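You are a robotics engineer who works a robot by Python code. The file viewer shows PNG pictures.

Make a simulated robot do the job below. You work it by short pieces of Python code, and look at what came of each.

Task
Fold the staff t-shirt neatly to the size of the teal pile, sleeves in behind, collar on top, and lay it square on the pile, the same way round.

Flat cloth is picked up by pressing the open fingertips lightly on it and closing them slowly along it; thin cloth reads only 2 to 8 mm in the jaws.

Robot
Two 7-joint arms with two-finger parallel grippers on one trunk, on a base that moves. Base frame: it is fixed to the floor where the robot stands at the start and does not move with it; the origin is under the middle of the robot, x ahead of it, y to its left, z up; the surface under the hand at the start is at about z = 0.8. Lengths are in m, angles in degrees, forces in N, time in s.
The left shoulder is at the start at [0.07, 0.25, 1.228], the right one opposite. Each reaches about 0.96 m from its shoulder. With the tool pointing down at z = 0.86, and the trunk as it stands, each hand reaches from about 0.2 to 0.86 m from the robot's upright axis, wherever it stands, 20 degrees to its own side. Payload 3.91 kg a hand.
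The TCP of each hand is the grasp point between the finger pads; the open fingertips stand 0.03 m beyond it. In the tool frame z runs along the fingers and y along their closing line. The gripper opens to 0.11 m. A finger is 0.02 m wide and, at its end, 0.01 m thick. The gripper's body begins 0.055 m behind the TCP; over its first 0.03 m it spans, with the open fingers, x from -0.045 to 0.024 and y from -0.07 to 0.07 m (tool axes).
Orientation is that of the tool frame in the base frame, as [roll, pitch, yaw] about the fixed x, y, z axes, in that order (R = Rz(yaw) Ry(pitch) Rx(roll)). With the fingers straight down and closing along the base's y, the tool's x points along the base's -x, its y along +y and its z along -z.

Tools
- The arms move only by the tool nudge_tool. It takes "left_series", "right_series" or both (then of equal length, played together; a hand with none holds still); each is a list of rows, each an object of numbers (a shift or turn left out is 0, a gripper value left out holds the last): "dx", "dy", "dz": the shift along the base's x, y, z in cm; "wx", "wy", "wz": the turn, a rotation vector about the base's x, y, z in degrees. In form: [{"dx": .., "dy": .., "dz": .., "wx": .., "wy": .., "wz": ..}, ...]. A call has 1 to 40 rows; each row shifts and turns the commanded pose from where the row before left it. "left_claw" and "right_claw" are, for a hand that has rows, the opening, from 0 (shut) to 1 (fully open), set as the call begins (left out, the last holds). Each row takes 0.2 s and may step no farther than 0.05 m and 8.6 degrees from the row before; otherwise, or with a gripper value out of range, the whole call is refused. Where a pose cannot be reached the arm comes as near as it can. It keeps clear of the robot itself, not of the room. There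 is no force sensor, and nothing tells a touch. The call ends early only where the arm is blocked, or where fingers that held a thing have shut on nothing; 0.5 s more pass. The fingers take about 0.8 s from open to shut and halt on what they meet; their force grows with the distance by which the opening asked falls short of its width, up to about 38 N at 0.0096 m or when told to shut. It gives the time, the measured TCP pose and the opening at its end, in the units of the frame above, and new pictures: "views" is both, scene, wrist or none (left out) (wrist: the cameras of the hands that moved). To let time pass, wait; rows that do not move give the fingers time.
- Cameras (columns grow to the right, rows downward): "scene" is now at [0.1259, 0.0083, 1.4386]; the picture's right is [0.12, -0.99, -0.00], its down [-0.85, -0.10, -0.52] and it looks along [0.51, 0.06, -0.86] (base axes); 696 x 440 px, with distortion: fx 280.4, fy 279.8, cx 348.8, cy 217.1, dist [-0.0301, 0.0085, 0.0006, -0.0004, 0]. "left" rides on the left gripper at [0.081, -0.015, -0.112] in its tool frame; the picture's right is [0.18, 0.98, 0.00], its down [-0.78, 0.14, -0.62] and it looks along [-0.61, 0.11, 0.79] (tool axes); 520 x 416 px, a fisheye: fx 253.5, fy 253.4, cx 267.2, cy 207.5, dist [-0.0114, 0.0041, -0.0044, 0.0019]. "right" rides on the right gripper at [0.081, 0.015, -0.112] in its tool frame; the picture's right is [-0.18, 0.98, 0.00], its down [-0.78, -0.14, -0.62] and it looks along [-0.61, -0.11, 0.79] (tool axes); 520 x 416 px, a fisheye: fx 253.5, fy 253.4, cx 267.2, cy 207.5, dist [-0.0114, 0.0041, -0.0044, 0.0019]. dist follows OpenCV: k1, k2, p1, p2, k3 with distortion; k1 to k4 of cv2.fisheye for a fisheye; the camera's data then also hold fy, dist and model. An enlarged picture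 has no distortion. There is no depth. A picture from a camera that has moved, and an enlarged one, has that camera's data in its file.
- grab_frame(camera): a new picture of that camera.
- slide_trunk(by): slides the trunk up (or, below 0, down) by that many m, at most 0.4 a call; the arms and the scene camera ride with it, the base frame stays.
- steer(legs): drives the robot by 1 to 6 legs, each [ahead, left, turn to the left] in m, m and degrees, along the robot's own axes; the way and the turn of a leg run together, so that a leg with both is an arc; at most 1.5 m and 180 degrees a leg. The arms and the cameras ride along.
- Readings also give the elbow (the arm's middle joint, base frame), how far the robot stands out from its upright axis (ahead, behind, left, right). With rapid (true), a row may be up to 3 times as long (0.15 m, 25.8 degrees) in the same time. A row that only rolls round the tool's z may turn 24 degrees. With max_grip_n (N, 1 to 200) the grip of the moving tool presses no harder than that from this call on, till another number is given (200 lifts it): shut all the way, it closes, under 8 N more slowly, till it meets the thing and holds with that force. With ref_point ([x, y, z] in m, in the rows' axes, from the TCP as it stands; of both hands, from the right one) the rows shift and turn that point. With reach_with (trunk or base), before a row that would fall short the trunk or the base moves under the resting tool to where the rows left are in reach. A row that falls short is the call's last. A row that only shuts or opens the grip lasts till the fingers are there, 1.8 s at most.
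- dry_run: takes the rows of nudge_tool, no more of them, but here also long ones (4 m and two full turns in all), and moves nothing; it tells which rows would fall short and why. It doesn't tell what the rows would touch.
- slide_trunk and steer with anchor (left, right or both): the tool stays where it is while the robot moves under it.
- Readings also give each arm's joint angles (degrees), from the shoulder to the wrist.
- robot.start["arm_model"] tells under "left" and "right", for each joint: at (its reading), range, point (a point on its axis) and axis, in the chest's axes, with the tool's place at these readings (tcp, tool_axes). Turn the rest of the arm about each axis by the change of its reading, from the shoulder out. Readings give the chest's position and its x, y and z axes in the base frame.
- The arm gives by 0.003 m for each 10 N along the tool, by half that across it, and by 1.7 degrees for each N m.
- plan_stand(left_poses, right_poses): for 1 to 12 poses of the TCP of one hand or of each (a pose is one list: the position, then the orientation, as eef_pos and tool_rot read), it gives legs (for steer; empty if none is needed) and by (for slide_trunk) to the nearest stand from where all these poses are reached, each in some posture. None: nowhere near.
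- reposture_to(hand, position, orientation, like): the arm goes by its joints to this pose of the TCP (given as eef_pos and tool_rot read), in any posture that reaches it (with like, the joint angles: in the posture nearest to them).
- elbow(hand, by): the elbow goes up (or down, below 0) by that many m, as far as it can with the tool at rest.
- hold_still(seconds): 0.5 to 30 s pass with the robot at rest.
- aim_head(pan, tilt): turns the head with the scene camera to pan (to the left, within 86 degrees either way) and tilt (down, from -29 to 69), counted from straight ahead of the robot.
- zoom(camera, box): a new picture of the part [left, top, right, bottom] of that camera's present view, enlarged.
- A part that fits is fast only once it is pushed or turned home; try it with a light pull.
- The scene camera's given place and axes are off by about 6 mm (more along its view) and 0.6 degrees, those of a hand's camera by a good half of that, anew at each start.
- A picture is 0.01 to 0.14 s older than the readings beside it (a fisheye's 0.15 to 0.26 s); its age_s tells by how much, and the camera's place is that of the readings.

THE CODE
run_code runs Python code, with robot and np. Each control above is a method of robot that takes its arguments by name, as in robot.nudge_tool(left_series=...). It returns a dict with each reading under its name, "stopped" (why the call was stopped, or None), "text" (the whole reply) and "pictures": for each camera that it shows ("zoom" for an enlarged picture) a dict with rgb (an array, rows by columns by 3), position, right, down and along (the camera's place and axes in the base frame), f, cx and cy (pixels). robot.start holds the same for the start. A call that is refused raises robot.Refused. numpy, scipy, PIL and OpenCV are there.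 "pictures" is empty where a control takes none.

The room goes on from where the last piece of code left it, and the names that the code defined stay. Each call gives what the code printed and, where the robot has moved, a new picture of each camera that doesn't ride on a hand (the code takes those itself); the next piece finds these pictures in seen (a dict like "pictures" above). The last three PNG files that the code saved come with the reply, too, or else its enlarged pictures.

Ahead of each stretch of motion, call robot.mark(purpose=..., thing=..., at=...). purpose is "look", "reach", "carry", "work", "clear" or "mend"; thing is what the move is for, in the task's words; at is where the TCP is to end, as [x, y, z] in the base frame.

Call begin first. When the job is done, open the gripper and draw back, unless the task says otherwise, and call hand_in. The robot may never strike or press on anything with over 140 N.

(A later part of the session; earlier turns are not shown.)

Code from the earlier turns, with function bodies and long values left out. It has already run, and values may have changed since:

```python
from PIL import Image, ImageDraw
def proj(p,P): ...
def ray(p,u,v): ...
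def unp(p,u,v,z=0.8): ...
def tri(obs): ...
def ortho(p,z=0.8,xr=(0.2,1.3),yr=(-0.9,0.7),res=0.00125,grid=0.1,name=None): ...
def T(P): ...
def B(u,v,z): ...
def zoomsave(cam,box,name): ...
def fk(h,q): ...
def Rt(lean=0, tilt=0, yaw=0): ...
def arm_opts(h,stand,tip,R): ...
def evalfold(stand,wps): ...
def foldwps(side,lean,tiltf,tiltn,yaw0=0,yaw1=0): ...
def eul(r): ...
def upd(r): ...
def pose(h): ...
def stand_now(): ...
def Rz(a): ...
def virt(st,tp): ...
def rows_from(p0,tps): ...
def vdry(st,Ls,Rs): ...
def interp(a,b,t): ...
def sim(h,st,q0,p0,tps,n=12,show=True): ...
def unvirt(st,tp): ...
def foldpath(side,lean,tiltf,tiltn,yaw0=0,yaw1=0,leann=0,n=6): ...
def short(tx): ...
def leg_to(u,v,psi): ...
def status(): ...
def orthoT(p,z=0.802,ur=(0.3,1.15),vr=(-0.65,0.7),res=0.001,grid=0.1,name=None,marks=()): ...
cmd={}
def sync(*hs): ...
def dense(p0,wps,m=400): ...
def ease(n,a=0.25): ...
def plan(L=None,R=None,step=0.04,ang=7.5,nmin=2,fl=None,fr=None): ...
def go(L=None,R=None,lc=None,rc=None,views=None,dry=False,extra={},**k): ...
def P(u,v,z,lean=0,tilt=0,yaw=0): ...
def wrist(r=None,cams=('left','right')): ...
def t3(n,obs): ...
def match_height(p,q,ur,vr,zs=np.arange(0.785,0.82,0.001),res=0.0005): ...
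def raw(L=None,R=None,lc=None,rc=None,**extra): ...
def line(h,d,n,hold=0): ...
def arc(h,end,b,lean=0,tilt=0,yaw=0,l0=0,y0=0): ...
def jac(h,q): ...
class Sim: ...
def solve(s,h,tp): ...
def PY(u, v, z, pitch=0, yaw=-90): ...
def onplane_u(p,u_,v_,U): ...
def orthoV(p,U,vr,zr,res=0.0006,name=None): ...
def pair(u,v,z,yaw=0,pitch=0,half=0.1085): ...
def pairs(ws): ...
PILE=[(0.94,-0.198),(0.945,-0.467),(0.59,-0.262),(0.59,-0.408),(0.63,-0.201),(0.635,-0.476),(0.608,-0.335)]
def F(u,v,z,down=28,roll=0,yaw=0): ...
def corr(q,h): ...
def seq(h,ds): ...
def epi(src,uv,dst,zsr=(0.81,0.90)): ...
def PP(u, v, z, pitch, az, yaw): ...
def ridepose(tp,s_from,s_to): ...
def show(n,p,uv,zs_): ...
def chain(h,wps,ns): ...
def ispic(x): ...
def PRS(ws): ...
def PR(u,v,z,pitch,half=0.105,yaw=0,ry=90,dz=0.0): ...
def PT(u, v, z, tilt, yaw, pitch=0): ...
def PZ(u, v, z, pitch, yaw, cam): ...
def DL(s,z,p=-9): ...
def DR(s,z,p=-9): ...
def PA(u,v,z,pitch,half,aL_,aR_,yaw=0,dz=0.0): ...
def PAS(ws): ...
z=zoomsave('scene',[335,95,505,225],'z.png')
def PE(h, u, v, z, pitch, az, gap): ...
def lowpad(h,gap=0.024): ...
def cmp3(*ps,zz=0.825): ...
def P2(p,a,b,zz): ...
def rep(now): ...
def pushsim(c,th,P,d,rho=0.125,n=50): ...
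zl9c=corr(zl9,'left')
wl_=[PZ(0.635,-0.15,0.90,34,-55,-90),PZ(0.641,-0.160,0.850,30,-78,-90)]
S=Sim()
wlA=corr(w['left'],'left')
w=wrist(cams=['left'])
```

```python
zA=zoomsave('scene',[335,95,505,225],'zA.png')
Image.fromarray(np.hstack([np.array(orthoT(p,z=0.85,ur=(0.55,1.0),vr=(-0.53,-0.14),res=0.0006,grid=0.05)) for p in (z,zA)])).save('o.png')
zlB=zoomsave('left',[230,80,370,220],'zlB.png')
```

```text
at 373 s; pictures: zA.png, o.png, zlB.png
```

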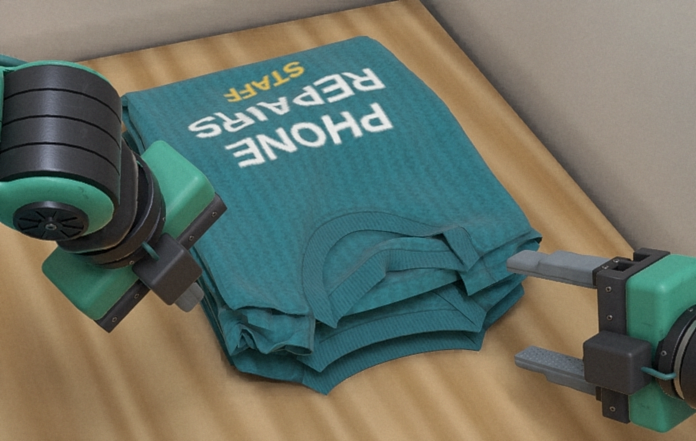

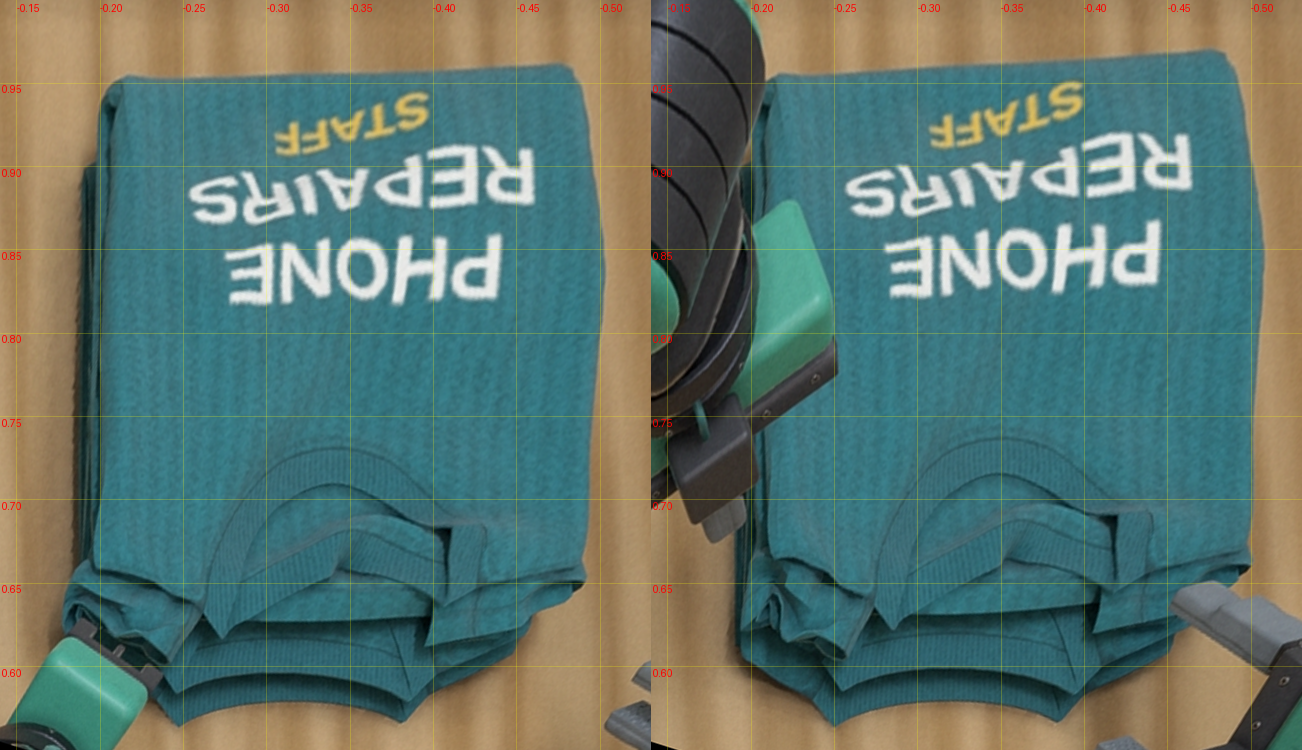

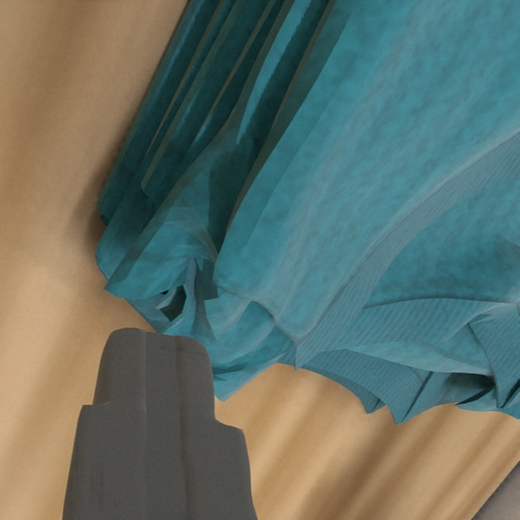

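```python
Lw=[PZ(0.62,-0.06,0.97,28,-52,-90),PZ(0.60,0.03,1.0,25,-40,-90)]
Rw=[PZ(0.535,-0.37,0.93,52,12,90),PZ(0.50,-0.30,0.99,42,8,90)]
S=Sim(); S.move('out',L=Lw,R=Rw)
for alt in [[PZ(0.54,-0.40,0.93,50,8,90),PZ(0.53,-0.39,1.0,35,0,90)],[PZ(0.55,-0.39,0.94,50,8,90),PZ(0.55,-0.37,1.03,40,0,90)],[PZ(0.53,-0.36,0.92,45,5,90),PZ(0.49,-0.29,0.96,25,-5,90)]]:
    S=Sim(); S.move('alt',R=alt)
```

```text
out [  0.1    0.08 -22.6   -0.  ]
    l [  98   48 -105  134   64  -72  -15] tip [0.6  0.03 1.  ] elb [0.63 0.44 1.26] vext 0.441 err 0.0
    r [  38   60  -45  135 -132   69  124] tip [ 0.5  -0.3   0.99] elb [ 0.07 -0.54  1.07] vext -0.544 err 0.0
alt [  0.1    0.08 -22.6   -0.  ]
    l [  89   27 -107  106   64  -49  -48] tip [ 0.64 -0.15  0.92] elb [0.66 0.3  1.21] vext 0.302 err 0.0
    r [  46   61  -45  123 -122   74  120] tip [ 0.53 -0.39  1.  ] elb [ 0.08 -0.55  1.09] vext -0.551 err 0.0
alt [  0.1    0.08 -22.6   -0.  ]
    l [  89   27 -107  106   64  -49  -48] tip [ 0.64 -0.15  0.92] elb [0.66 0.3  1.21] vext 0.302 err 0.0
    r [  48   57  -44  124 -125   75  123] tip [ 0.55 -0.37  1.03] elb [ 0.1  -0.55  1.09] vext -0.547 err 0.0
alt [  0.1    0.08 -22.6   -0.  ]
    l [  89   27 -107  106   64  -49  -48] tip [ 0.64 -0.15  0.92] elb [0.66 0.3  1.21] vext 0.302 err 0.0
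    r [  43   48  -49  131 -130   94  136] tip [ 0.49 -0.29  0.96] elb [ 0.14 -0.52  1.04] vext -0.537 err 0.0
at 373 s; pictures: none, as the robot has not moved
```

```python
robot.mark(purpose='clear',thing='staff t-shirt on the pile',at=B(0.50,-0.39,1.0).tolist())
Lw=[PZ(0.62,-0.06,0.965,28,-55,-90),PZ(0.60,0.04,0.99,25,-45,-90)]
Rw=[PZ(0.54,-0.40,0.93,50,8,90),PZ(0.52,-0.39,0.99,35,0,90)]
r=go(L=Lw,R=Rw,lc=1,rc=1,step=0.03)
status()
w=wrist(cams=['left','right'])
zF=zoomsave('scene',[335,95,505,225],'zF.png')
```

```text
t 375.0 stand [  0.101   0.082 -22.6    -0.001]
left tip [0.5983 0.0403 0.9906] z [ 0.3  -0.3  -0.91] y [ 0.64 -0.64  0.42] gap 0.1096 elbow [0.617 0.46  1.261] [98.4, 51.4, -106.4, 136.5, 62.8, -69.0, -21.2]
right tip [ 0.5204 -0.3898  0.99  ] z [ 0.58  0.   -0.82] y [-0.82 -0.   -0.58] gap 0.11 elbow [ 0.069 -0.555  1.092] [42.9, 62.4, -44.1, 125.6, -123.0, 72.6, 121.1]
at 375 s; pictures: scene, left.png, right.png, zF.png
```

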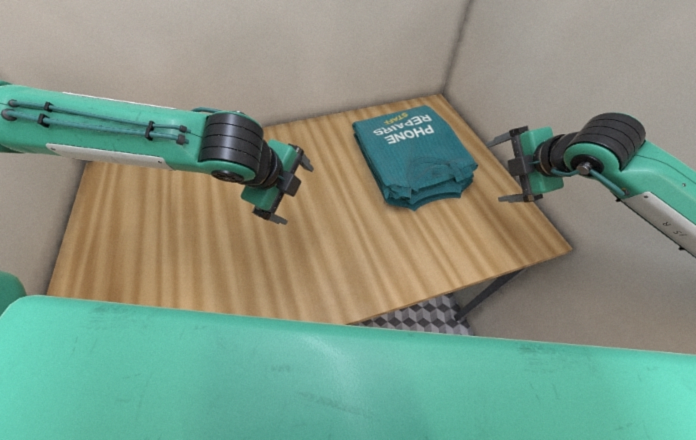

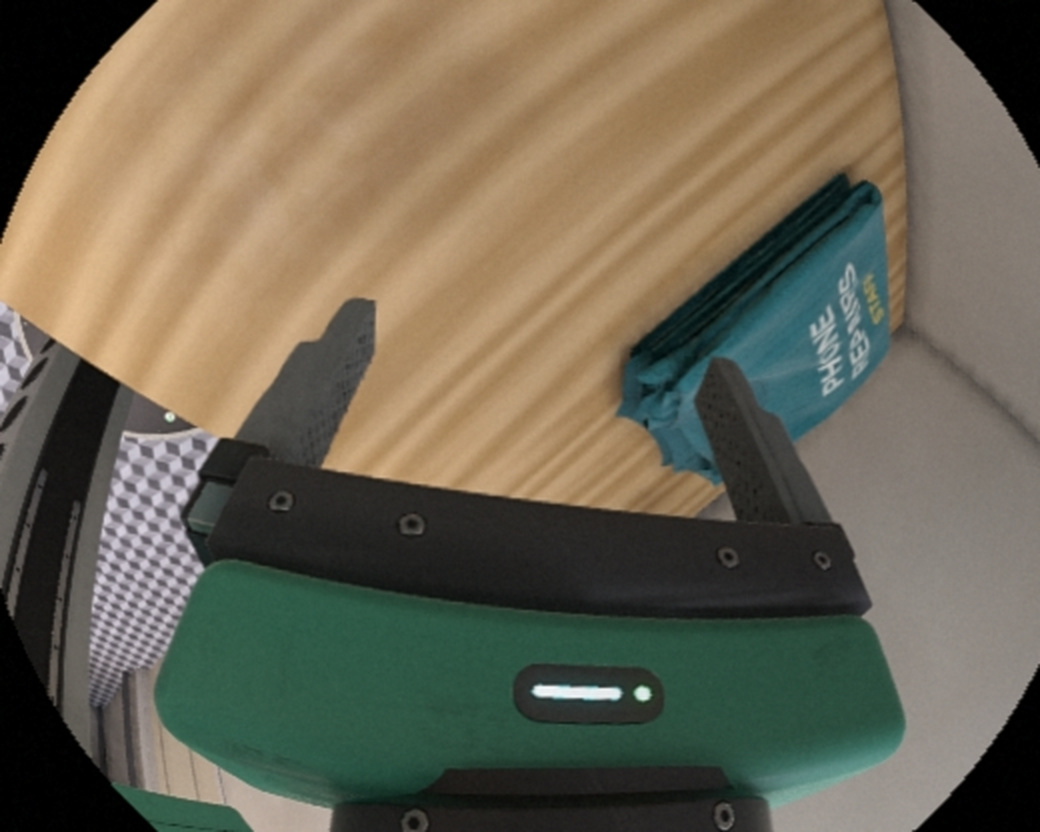

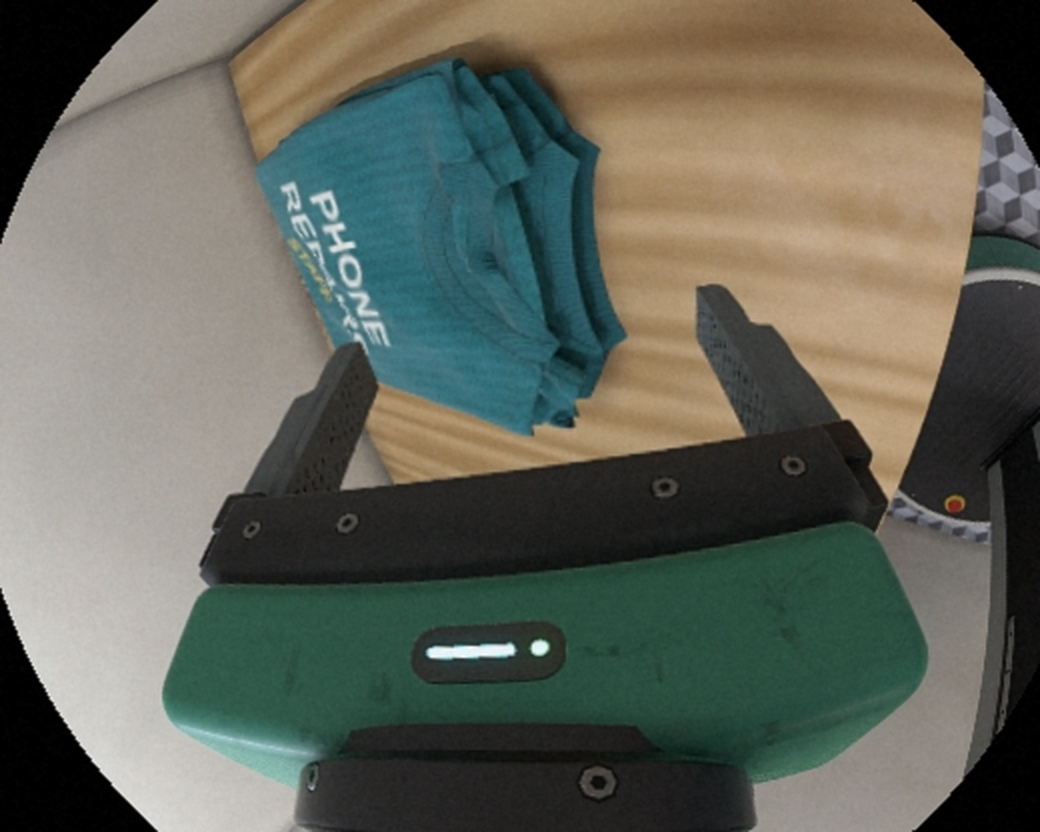

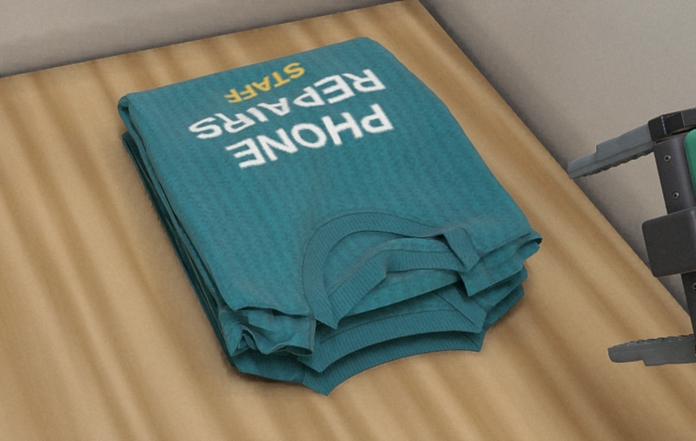

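```python
wlF=corr(w['left'],'left'); wrF=corr(w['right'],'right')
t3('far left',[(zF,120,98),(wlF,437,93)])
t3('far right',[(zF,368,38),(wrF,129,84)])
t3('near right',[(zF,541,238),(wrF,230,30)])
t3('near left shoulder',[(zF,229,308),(wrF,266,217)])
t3('hem left',[(zF,311,355),(wrF,290,186)])
t3('pile top tip R',[(zF,481,307),(wrF,289.5,80)])
t3('pile top tip L',[(zF,320,372),(wrF,303.5,177)])
Image.fromarray(np.hstack([np.array(orthoT(p,z=0.85,ur=(0.55,1.0),vr=(-0.53,-0.14),res=0.0007,grid=0.05,marks=PILE)) for p in (zF,wrF)])).save('o.png')
```

```text
far left [ 0.9674 -0.2126  0.841 ] [0.0032 0.0032]
far right [ 0.9312 -0.4596  0.8726] [0.0042 0.0042]
near right [ 0.6491 -0.489   0.8568] [0.0051 0.0051]
near left shoulder [ 0.6509 -0.2024  0.8667] [0.0037 0.0037]
hem left [ 0.6079 -0.2586  0.8419] [0.0006 0.0006]
pile top tip R [ 0.5988 -0.4124  0.8394] [0.0124 0.0124]
pile top tip L [ 0.597  -0.266   0.8247] [0.0037 0.0037]
at 375 s; pictures: o.png
```

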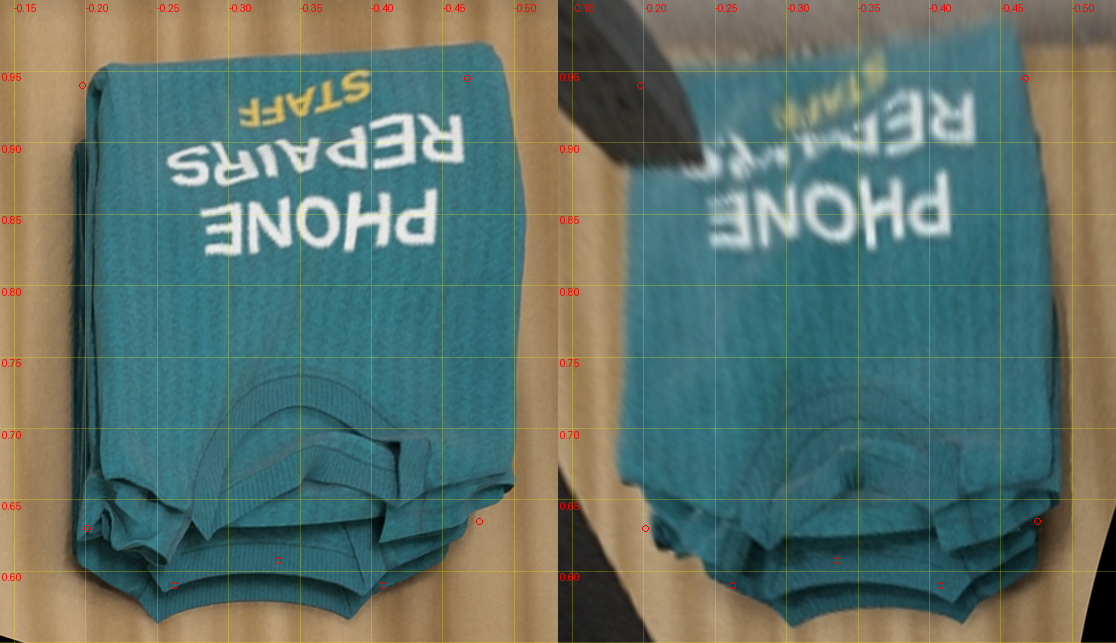

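Request:
hand_in()

```text
Handed in.
```

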